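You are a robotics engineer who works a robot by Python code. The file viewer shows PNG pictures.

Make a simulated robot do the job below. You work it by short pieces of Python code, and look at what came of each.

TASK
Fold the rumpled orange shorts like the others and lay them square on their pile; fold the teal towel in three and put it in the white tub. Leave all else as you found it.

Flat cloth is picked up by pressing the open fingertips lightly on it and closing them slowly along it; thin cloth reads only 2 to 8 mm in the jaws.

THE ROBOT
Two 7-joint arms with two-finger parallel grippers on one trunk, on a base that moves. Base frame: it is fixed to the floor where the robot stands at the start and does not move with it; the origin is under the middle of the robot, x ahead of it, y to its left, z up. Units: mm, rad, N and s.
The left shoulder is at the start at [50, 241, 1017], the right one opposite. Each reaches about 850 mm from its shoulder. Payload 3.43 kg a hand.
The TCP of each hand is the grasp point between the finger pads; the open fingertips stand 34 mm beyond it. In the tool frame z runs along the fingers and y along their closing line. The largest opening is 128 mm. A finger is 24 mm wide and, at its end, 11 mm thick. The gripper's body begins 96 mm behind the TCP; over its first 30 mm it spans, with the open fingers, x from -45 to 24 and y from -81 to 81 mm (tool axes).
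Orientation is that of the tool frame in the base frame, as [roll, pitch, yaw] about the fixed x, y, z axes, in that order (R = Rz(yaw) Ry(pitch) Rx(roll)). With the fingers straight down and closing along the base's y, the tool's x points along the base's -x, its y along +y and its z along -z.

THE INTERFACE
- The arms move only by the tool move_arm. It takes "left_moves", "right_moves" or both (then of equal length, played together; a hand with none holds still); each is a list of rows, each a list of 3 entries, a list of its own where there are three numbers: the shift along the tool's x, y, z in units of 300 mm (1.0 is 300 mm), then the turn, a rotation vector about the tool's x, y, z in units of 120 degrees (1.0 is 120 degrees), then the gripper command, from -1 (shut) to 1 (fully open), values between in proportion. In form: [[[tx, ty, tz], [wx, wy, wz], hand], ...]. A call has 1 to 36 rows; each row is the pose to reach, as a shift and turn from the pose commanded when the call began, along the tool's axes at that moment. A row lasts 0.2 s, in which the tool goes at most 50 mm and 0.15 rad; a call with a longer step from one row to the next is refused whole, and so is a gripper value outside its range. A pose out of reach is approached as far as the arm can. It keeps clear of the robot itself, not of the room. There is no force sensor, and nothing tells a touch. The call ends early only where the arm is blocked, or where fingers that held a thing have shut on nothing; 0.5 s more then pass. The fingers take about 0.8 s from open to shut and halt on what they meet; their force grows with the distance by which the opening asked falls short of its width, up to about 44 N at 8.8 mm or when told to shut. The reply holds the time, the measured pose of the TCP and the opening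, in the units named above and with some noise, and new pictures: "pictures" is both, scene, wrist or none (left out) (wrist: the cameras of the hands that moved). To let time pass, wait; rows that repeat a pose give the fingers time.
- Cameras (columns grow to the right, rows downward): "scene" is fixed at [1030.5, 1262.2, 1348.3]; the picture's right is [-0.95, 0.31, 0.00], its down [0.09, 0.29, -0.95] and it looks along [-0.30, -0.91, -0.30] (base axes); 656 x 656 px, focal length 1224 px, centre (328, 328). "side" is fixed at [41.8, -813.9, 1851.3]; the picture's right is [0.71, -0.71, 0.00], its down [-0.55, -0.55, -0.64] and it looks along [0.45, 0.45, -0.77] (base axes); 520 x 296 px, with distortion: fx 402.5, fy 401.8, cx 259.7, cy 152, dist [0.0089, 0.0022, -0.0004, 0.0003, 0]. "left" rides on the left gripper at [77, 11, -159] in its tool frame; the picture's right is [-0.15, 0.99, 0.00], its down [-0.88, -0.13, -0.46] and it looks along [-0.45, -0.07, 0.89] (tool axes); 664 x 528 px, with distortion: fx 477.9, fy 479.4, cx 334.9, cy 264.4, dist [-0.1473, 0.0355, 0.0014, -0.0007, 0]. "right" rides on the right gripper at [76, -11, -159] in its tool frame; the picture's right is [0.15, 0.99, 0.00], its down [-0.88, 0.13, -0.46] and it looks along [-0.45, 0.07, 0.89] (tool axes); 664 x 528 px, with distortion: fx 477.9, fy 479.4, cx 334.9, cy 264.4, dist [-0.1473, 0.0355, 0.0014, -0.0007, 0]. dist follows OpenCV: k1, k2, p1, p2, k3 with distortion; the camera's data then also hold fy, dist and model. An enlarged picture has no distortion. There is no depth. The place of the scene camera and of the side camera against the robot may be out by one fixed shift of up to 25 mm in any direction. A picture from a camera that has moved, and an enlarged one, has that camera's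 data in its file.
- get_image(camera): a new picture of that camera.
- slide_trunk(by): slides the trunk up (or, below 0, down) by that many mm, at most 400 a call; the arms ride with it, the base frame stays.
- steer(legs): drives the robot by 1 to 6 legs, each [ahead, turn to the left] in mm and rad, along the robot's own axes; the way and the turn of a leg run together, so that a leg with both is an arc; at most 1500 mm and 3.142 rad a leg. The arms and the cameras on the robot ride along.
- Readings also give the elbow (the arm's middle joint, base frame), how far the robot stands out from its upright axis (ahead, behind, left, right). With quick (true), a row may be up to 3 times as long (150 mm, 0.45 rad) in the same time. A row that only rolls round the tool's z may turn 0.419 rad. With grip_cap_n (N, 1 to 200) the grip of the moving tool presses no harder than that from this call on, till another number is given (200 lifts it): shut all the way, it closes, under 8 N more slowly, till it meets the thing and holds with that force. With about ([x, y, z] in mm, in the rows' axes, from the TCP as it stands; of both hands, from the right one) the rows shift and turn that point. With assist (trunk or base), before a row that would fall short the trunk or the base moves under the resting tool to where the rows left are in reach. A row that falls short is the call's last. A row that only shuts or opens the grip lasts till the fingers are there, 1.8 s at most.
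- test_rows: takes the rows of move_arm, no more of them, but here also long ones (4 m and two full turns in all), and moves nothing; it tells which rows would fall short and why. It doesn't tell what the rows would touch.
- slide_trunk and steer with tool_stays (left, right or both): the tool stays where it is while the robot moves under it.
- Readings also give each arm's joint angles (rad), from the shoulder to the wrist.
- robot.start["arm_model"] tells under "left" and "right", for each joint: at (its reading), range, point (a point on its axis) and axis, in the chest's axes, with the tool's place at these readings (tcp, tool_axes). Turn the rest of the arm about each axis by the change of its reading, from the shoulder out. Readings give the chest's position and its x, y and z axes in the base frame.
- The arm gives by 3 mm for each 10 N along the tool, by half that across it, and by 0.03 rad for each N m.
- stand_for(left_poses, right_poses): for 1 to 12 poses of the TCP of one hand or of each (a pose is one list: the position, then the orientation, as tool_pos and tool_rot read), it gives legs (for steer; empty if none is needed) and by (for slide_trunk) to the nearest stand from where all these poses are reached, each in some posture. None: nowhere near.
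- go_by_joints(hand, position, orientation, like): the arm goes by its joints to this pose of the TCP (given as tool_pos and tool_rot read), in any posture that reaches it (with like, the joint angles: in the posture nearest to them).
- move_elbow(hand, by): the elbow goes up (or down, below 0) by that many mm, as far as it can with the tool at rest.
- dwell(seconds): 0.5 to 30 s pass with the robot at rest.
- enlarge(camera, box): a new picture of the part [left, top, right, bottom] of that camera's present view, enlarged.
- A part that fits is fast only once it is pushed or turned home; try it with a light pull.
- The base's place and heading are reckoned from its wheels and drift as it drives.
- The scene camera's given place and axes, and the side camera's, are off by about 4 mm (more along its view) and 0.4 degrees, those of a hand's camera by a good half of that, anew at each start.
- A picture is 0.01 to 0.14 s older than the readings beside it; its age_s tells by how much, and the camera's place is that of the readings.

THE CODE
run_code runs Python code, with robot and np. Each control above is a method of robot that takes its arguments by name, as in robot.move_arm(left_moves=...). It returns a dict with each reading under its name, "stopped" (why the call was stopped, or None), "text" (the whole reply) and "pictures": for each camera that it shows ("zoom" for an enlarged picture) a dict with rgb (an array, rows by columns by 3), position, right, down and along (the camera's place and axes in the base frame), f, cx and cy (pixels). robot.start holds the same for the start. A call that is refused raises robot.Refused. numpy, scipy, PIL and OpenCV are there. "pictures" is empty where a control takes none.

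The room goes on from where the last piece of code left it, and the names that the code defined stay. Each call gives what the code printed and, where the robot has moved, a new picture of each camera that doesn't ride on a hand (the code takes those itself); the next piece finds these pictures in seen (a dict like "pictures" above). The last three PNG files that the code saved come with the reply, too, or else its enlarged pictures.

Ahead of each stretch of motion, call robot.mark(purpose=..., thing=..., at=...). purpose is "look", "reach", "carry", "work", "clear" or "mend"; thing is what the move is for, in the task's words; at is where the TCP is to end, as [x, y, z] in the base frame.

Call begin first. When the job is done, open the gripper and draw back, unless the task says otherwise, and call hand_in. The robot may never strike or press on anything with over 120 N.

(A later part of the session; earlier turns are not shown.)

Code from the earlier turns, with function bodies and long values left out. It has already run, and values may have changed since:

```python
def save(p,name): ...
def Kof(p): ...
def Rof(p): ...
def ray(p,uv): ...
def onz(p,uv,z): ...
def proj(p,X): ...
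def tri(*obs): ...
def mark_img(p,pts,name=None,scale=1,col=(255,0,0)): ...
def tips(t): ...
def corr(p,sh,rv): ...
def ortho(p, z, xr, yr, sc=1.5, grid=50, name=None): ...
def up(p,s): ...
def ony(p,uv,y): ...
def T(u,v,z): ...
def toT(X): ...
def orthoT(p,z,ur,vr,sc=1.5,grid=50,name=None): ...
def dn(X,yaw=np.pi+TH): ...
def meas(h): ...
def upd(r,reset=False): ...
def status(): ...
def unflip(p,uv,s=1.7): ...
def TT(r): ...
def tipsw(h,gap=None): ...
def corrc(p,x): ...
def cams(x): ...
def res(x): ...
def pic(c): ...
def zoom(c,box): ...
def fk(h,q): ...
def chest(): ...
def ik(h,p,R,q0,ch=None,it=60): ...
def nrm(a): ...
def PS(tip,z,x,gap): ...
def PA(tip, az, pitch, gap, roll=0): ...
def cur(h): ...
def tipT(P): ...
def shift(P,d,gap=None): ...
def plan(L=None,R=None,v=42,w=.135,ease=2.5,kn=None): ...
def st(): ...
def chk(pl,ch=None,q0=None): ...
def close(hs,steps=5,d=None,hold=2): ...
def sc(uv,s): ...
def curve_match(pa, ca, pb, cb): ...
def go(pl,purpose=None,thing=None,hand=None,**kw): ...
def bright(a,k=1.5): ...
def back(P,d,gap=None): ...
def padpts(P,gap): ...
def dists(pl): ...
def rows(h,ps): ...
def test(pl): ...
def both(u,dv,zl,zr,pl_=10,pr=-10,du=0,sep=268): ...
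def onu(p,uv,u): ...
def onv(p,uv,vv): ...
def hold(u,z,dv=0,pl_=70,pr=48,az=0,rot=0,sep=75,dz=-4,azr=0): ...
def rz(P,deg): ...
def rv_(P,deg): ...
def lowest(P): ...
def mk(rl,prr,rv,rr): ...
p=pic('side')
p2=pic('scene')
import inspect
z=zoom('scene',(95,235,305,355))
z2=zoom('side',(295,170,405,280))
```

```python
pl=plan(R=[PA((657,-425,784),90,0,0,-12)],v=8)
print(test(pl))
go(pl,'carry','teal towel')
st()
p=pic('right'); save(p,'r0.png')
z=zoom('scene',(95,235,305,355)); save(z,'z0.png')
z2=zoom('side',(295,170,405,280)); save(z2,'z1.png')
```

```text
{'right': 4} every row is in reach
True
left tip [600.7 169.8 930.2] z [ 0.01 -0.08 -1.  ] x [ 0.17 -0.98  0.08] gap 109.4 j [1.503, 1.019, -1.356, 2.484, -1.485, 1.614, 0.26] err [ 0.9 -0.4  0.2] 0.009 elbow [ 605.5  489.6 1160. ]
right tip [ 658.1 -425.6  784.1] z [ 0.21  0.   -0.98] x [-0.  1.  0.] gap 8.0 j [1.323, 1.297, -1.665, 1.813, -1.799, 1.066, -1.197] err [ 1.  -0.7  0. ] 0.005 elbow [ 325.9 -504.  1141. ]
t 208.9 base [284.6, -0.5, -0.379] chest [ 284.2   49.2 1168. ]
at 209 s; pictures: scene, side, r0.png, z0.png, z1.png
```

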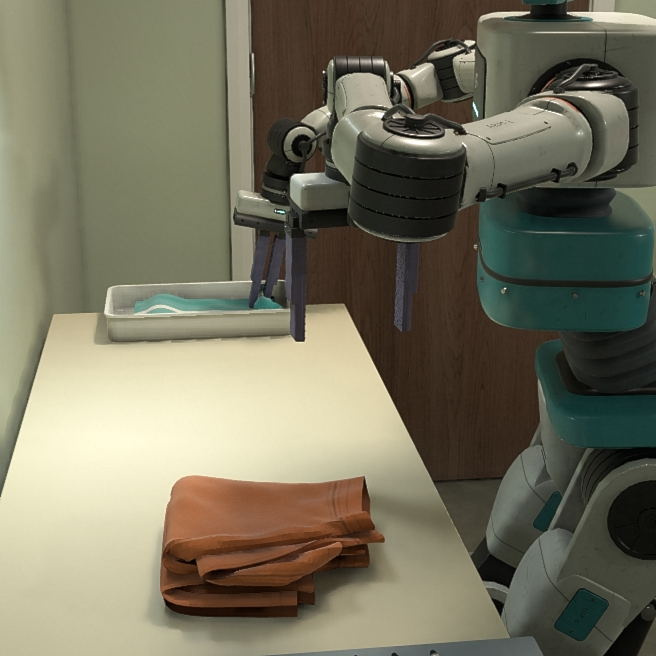

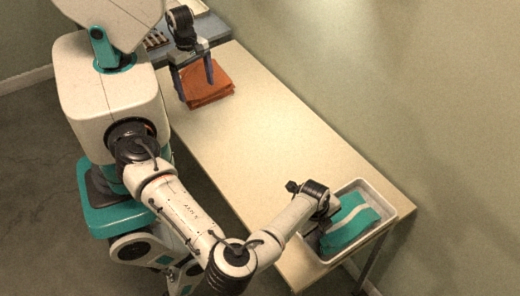

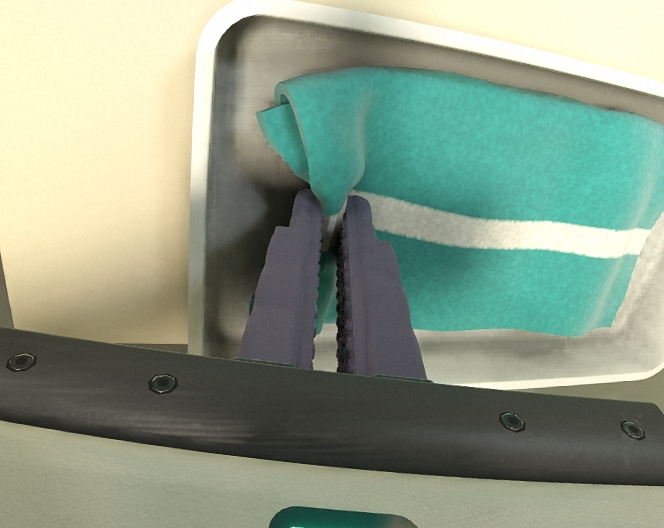

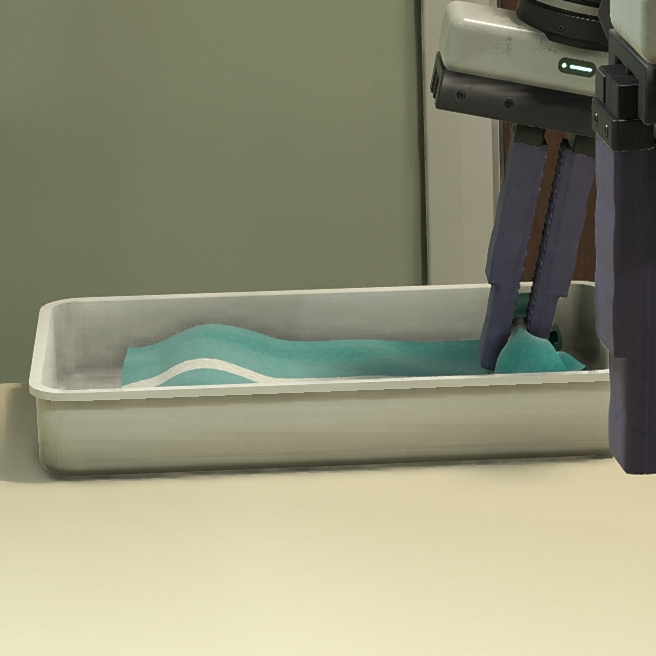

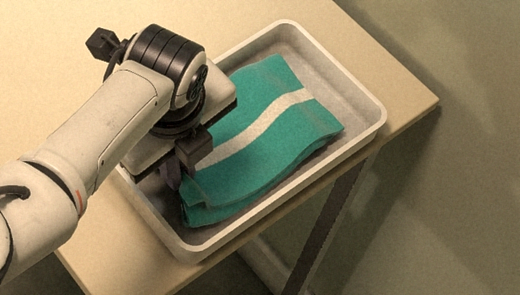

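```python
pl=plan(R=[PA((656,-425,778),90,0,0,-8)],v=8)
print(test(pl))
go(pl,'carry','teal towel')
go({'right':[shift(cur('right'),(0,0,2.5),28)]},'clear','teal towel')
st()
p=pic('right'); save(p,'r0.png')
z=zoom('scene',(95,235,305,355)); save(z,'z0.png')
z2=zoom('side',(295,170,405,280)); save(z2,'z1.png')
```

```text
{'right': 3} every row is in reach
True
left tip [600.7 169.8 930.2] z [ 0.01 -0.08 -1.  ] x [ 0.17 -0.98  0.08] gap 109.4 j [1.503, 1.019, -1.356, 2.484, -1.485, 1.614, 0.26] err [ 0.9 -0.4  0.2] 0.009 elbow [ 605.5  489.6 1160. ]
right tip [ 656.5 -425.6  780.7] z [ 0.14  0.   -0.99] x [-0.  1.  0.] gap 27.9 j [1.332, 1.246, -1.662, 1.756, -1.759, 1.14, -1.218] err [ 0.3 -0.6  0.2] 0.004 elbow [ 341.7 -501.2 1138. ]
t 210.6 base [284.6, -0.5, -0.379] chest [ 284.1   49.2 1168. ]
at 211 s; pictures: scene, side, r0.png, z0.png, z1.png
```

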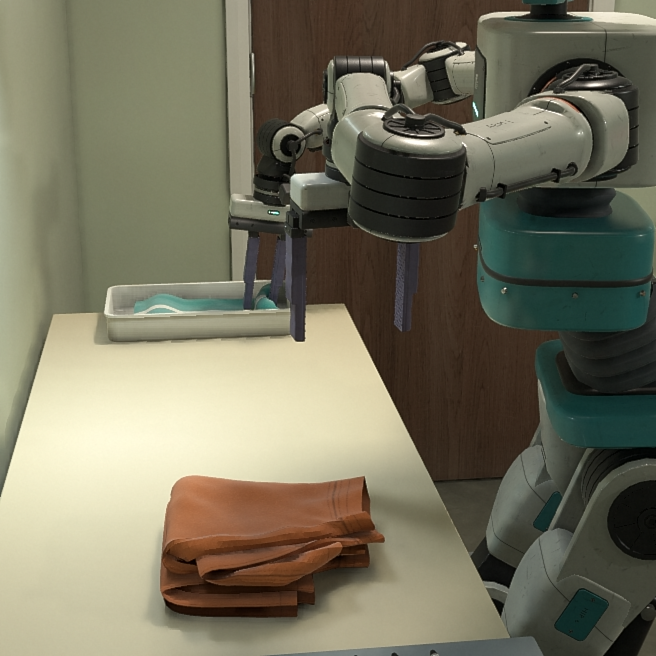

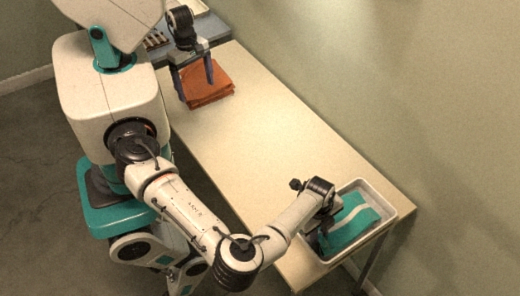

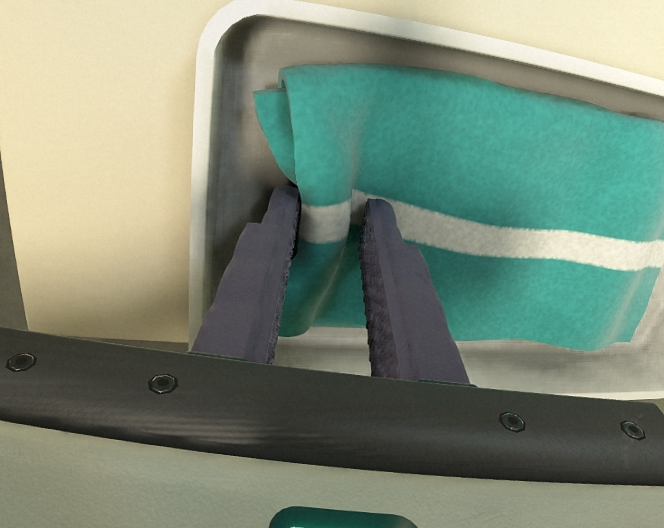

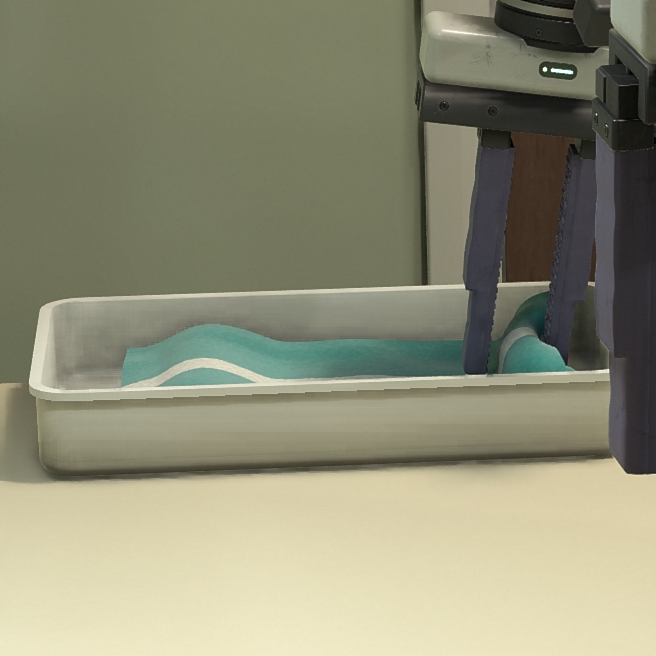

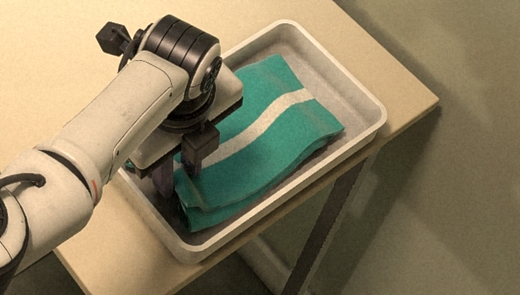

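```python
pl=plan(R=[PA((655,-425,784),90,0,46,-6),PA((657,-425,835),90,0,46,-6)],v=14)
print(test(pl))
go(pl,'clear','teal towel')
st()
p=pic('right'); save(p,'r0.png')
z=zoom('scene',(95,235,305,355)); save(z,'z0.png')
z2=zoom('side',(295,170,405,280)); save(z2,'z1.png')
```

```text
{'right': 6} every row is in reach
True
left tip [600.7 169.8 930.3] z [ 0.01 -0.08 -1.  ] x [ 0.17 -0.98  0.08] gap 109.4 j [1.504, 1.019, -1.354, 2.484, -1.485, 1.616, 0.26] err [ 0.9 -0.4  0.3] 0.009 elbow [ 605.5  489.6 1160. ]
right tip [ 657.4 -425.2  835.2] z [ 0.1   0.   -0.99] x [-0.  1.  0.] gap 46.0 j [1.471, 1.251, -1.651, 1.772, -1.672, 1.306, -1.234] err [ 0.4 -0.2  0.2] 0.001 elbow [ 342.9 -502.  1154. ]
t 212.1 base [284.6, -0.5, -0.379] chest [ 284.1   49.2 1167.6]
at 212 s; pictures: scene, side, r0.png, z0.png, z1.png
```

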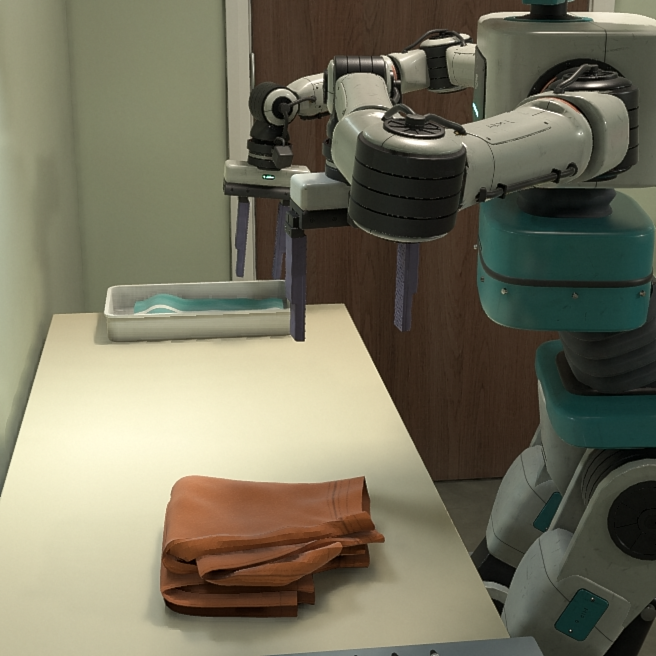

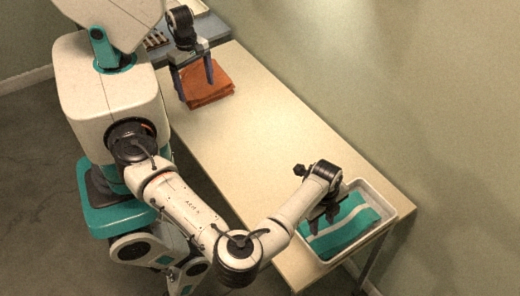

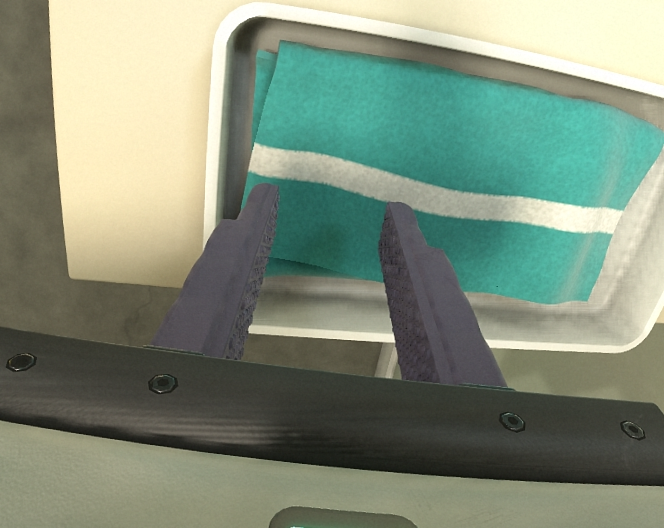

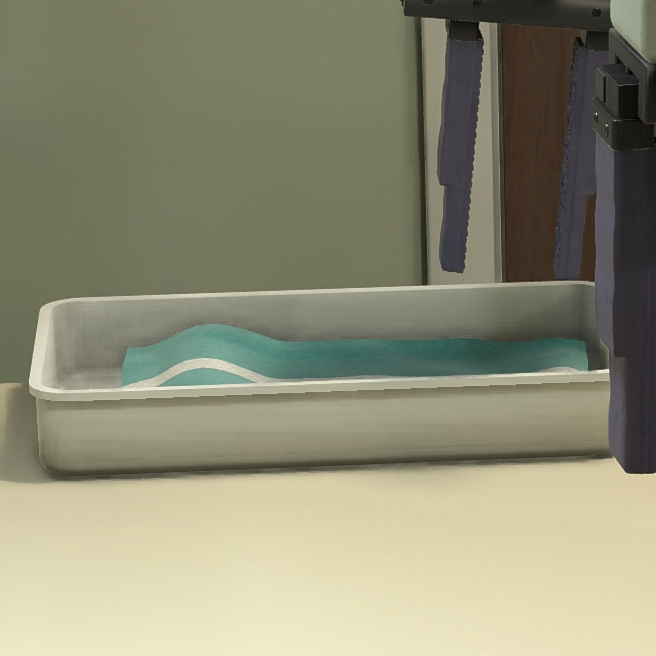

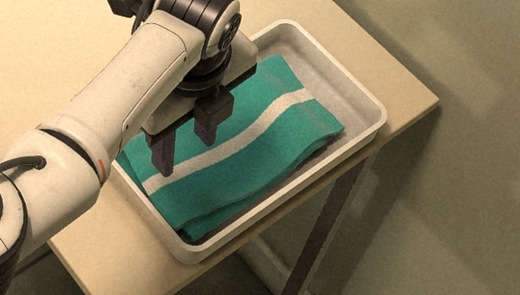

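```python
for uv in [(205,359),(130,386),(270,381),(553,368),(200,324),(125,347),(585,341),(350,340)]:
    try:
        print(uv, np.round(onv(z,uv,-428),1), np.round(onv(z,uv,-492),1))
    except Exception as e: print(e)
orthoT(p,775,(590,910),(-530,-320),2.2,20,'o0.png')
```

```text
(205, 359) [ 811.5 -428.   791.4] [ 812.1 -492.   772.2]
(130, 386) [ 849.5 -428.   778.8] [ 851.4 -492.   759.2]
(270, 381) [ 779.5 -428.   778.4] [ 779.  -492.   758.8]
(553, 368) [ 635.8 -428.   779.1] [ 630.4 -492.   759.5]
(200, 324) [ 813.2 -428.   809.8] [ 813.8 -492.   791.3]
(125, 347) [ 851.  -428.   799.4] [ 852.9 -492.   780.5]
(585, 341) [ 619.2 -428.   792.8] [ 613.2 -492.   773.6]
(350, 340) [ 738.5 -428.   798.3] [ 736.6 -492.   779.4]
at 212 s; pictures: o0.png
```

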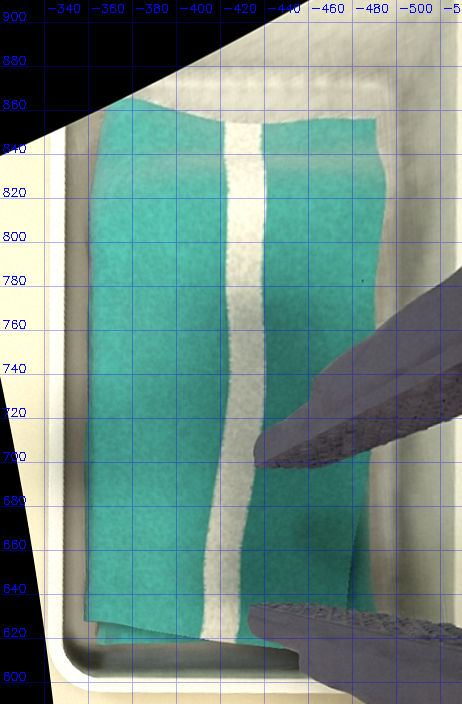

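```python
pl=plan(R=[PA((760,-426,832),90,0,20,-4),PA((808,-427,812),90,0,16,-3),PA((811,-427,792),90,0,16,-3)],v=34)
pl2=plan(R=[PA((811,-427,792),90,0,16,-3),PA((814,-427,772),90,0,16,-3)],v=10)
print(test(pl))
go(pl,'reach','teal towel')
pl=plan(R=[PA((815,-427,772),90,0,16,-3)],v=8)
go(pl,'work','teal towel')
st()
p=pic('right'); save(p,'r0.png')
z=zoom('scene',(95,235,305,355)); save(z,'z0.png')
z2=zoom('side',(295,170,405,280)); save(z2,'z1.png')
```

```text
{'right': 7} every row is in reach
True
left tip [600.2 170.1 930.3] z [ 0.01 -0.08 -1.  ] x [ 0.17 -0.98  0.08] gap 109.4 j [1.503, 1.019, -1.354, 2.484, -1.485, 1.614, 0.26] err [0.3 0.  0.3] 0.007 elbow [ 605.5  489.6 1160. ]
right tip [ 815.7 -427.4  776.5] z [ 0.05 -0.   -1.  ] x [-0.  1. -0.] gap 15.6 j [1.365, 0.607, -1.602, 0.794, -1.59, 1.293, -1.576] err [ 0.6 -0.2  4.4] 0.005 elbow [ 509.4 -405.8 1113. ]
t 215.8 base [284.6, -0.5, -0.38] chest [ 283.4   49.7 1167.8]
at 216 s; pictures: scene, side, r0.png, z0.png, z1.png
```

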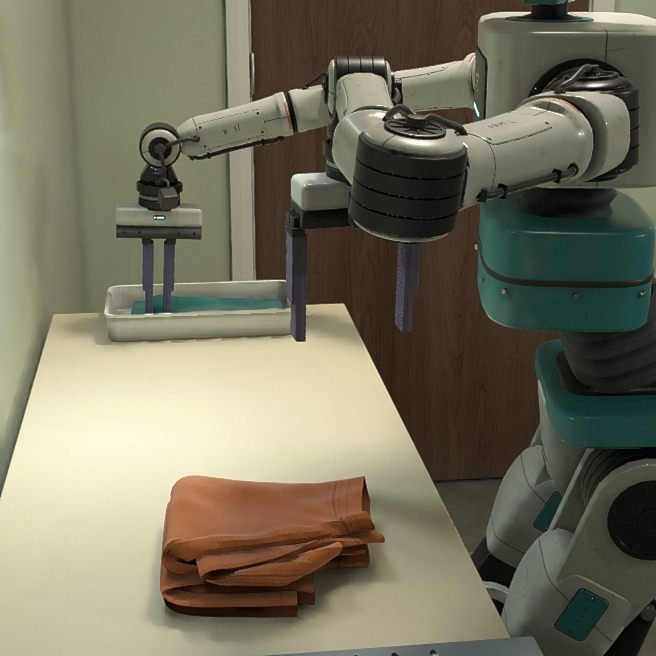

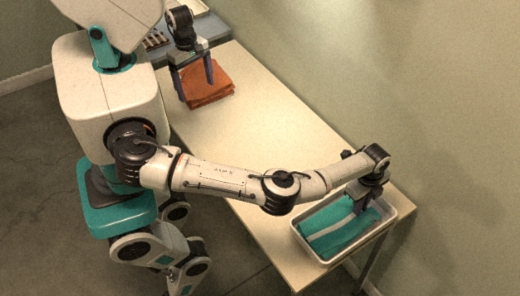

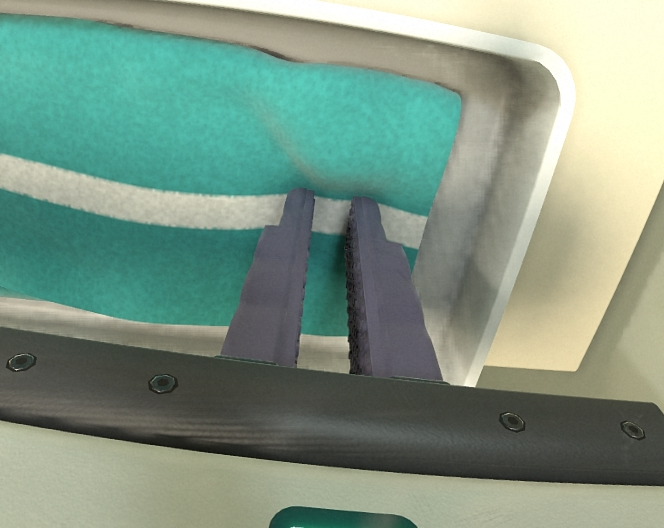

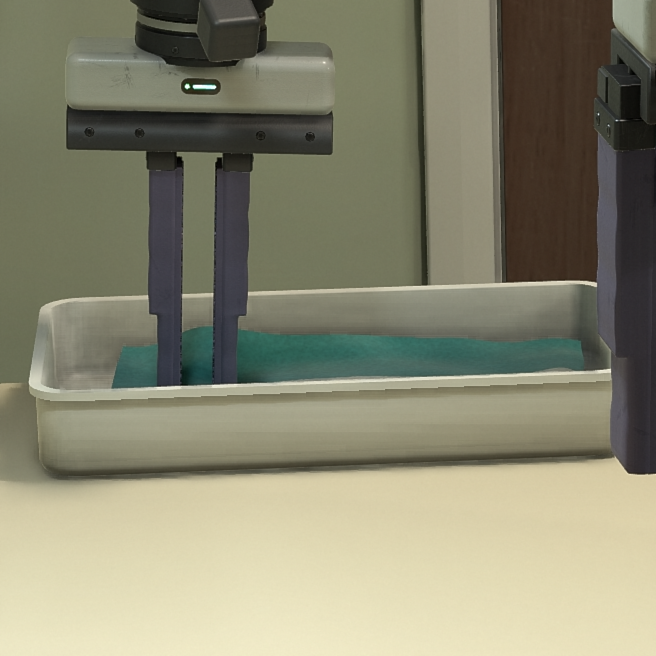

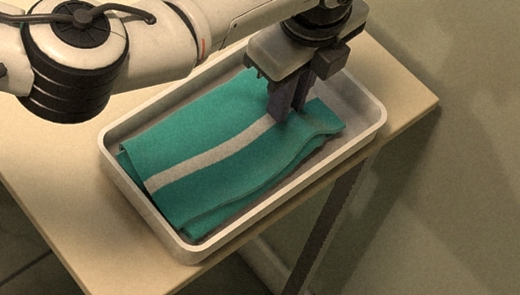

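```python
pl=plan(R=[PA((815,-427,815),90,0,24,-3),PA((790,-415,875),90,0,70,-3),PA((740,-390,915),90,0,110,-3)],v=32)
print(test(pl))
go(pl,'clear','teal towel')
st()
p=pic('right'); save(p,'r0.png')
z=zoom('scene',(95,235,305,355)); save(z,'z0.png')
z2=zoom('side',(295,170,405,280)); save(z2,'z1.png')
```

```text
{'right': 8} every row is in reach
True
left tip [600.7 169.8 930.2] z [ 0.01 -0.08 -1.  ] x [ 0.17 -0.98  0.08] gap 109.4 j [1.508, 1.019, -1.351, 2.482, -1.478, 1.618, 0.26] err [ 0.9 -0.4  0.2] 0.009 elbow [ 605.5  489.6 1159. ]
right tip [ 740.3 -390.5  915.7] z [ 0.06 -0.   -1.  ] x [-0.  1. -0.] gap 110.4 j [1.639, 0.937, -1.611, 1.47, -1.553, 1.536, -1.236] err [ 0.1 -0.4  0.6] 0.008 elbow [ 434.5 -469.1 1179. ]
t 217.9 base [284.6, -0.5, -0.379] chest [ 284.1   49.2 1166. ]
at 218 s; pictures: scene, side, r0.png, z0.png, z1.png
```

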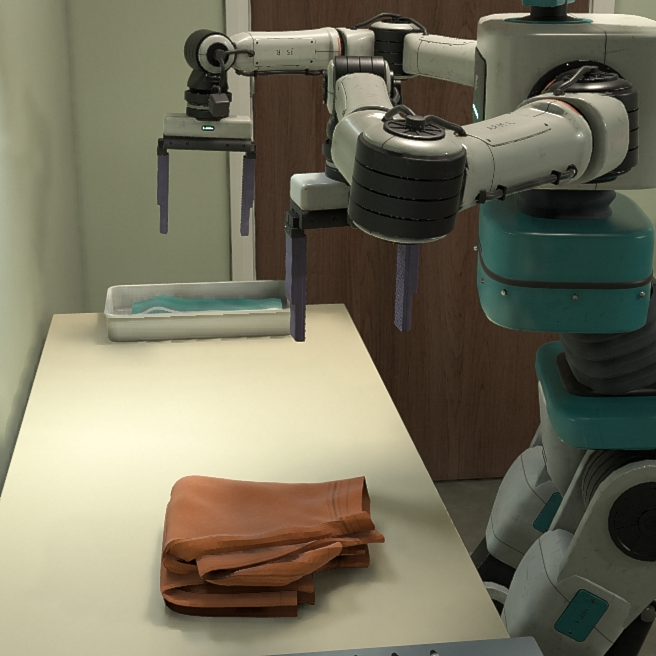

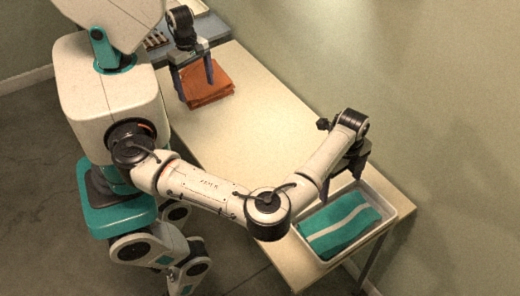

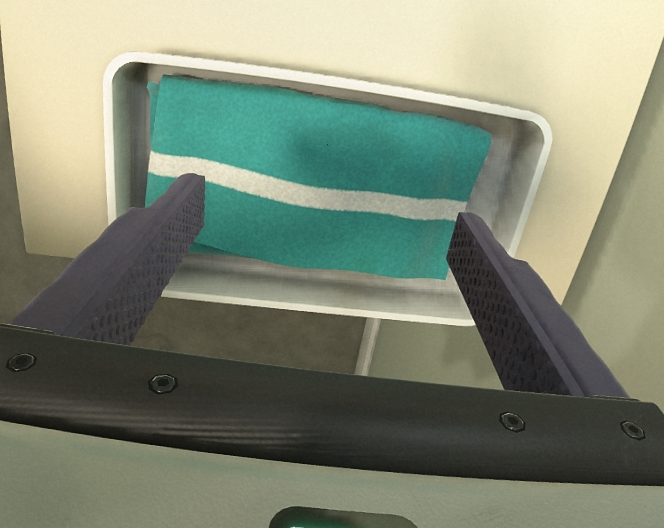

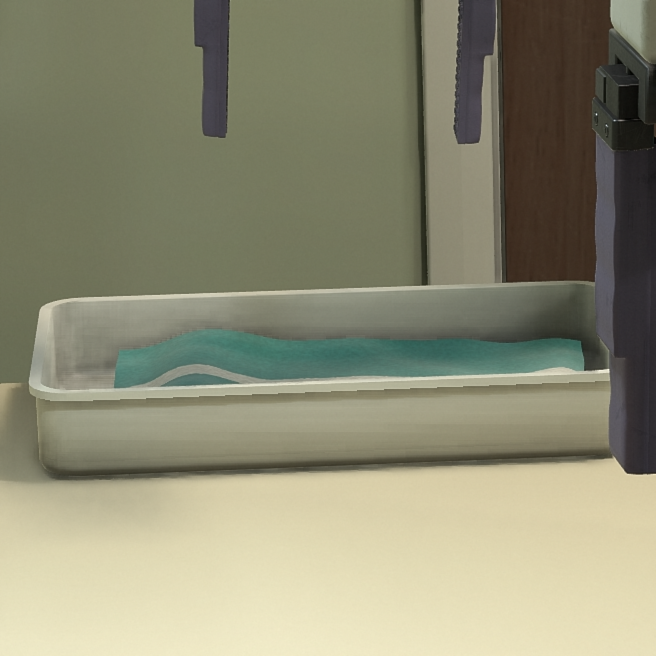

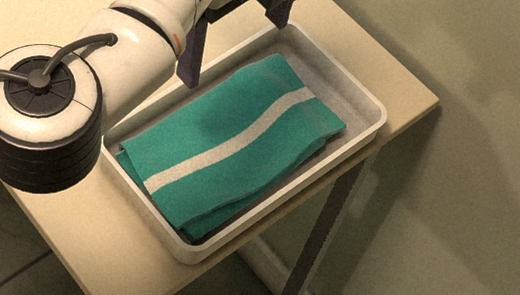

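```python
from PIL import Image
s0=robot.start['pictures']
a=pic('side'); b=pic('scene')
def two(x,y,name,s=1):
    im=np.concatenate([np.asarray(x),np.asarray(y)],1).astype(np.uint8)
    I=Image.fromarray(im); I=I.resize((int(I.width*s),int(I.height*s)),Image.LANCZOS); I.save(name)
two(s0['side']['rgb'],a['rgb'],'cmp_side.png',1.6)
two(s0['scene']['rgb'],b['rgb'],'cmp_scene.png',1)
zz=zoom('scene',(140,420,400,650)); save(zz,'pile.png')
```

```text
at 218 s; pictures: cmp_side.png, cmp_scene.png, pile.png
```

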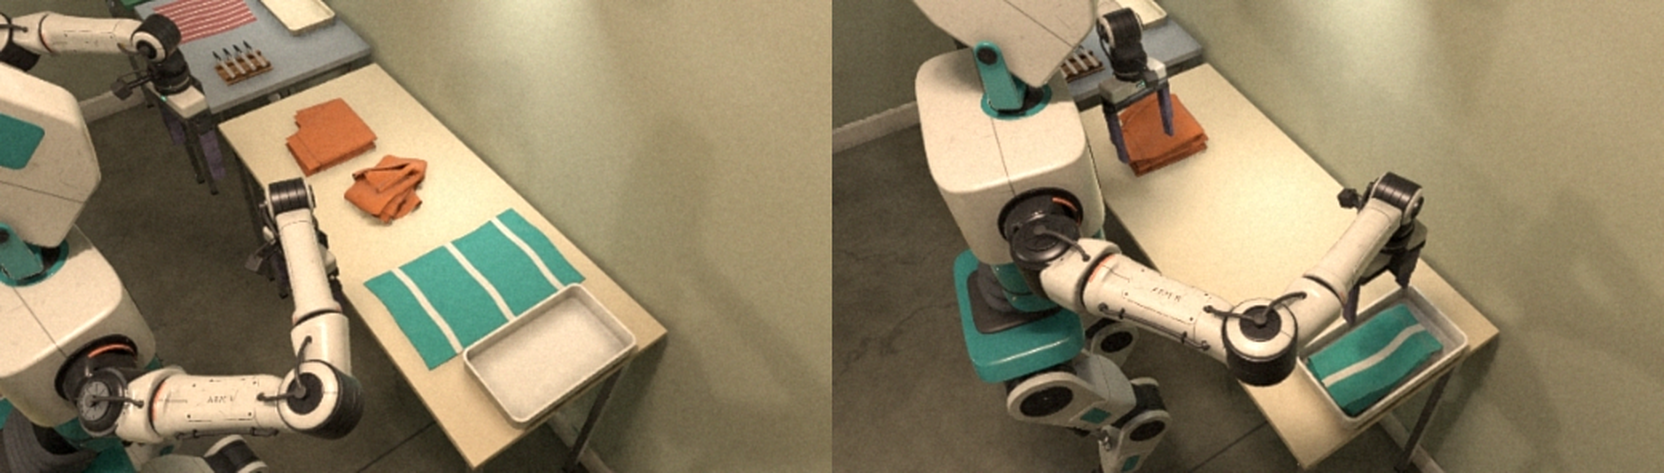

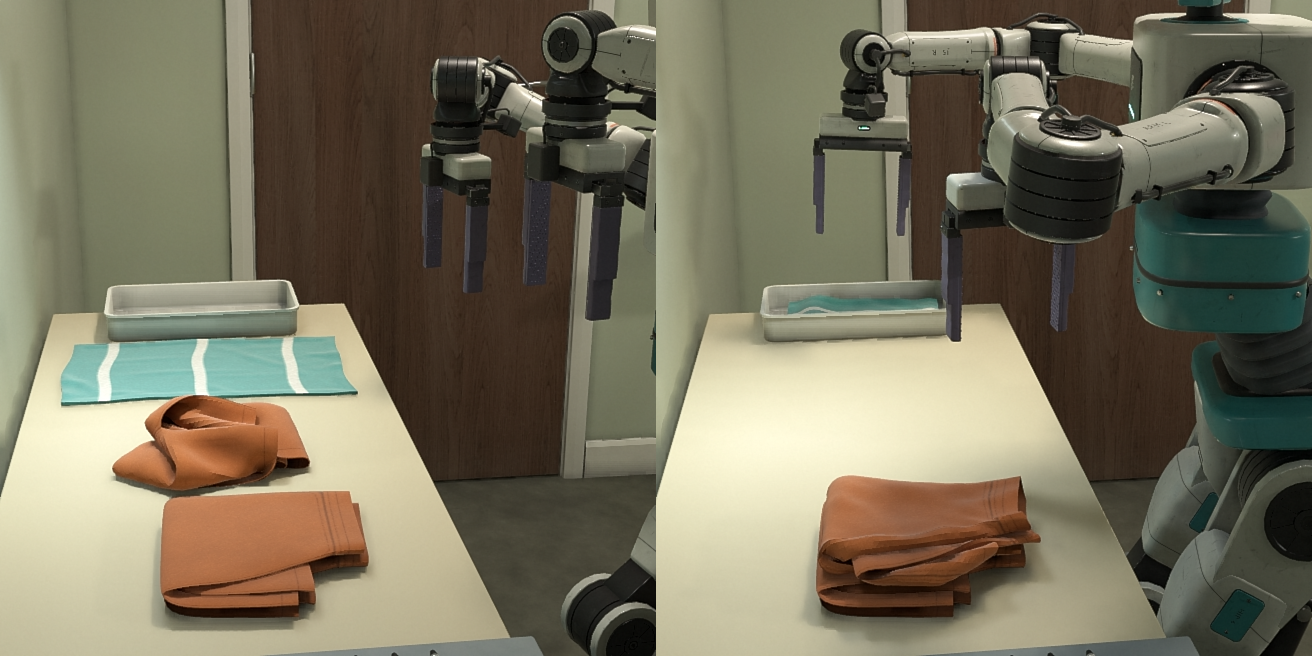

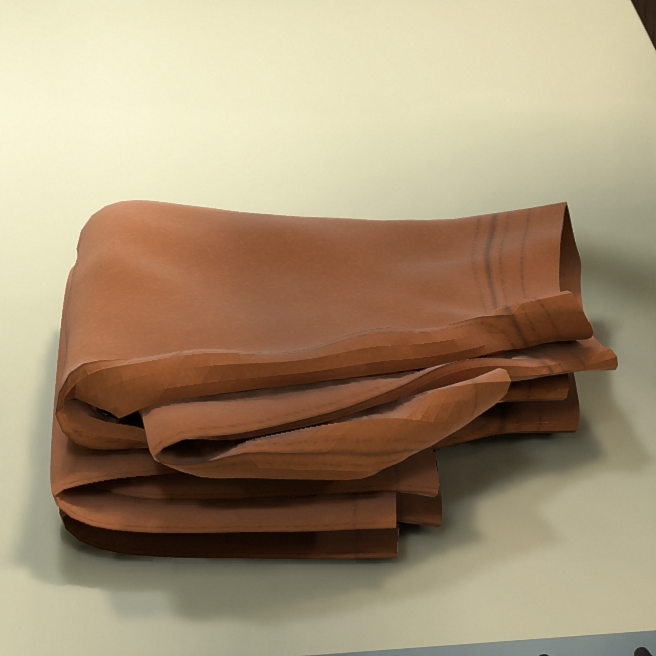

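Request:
hand_in()

```text
Handed in.
```

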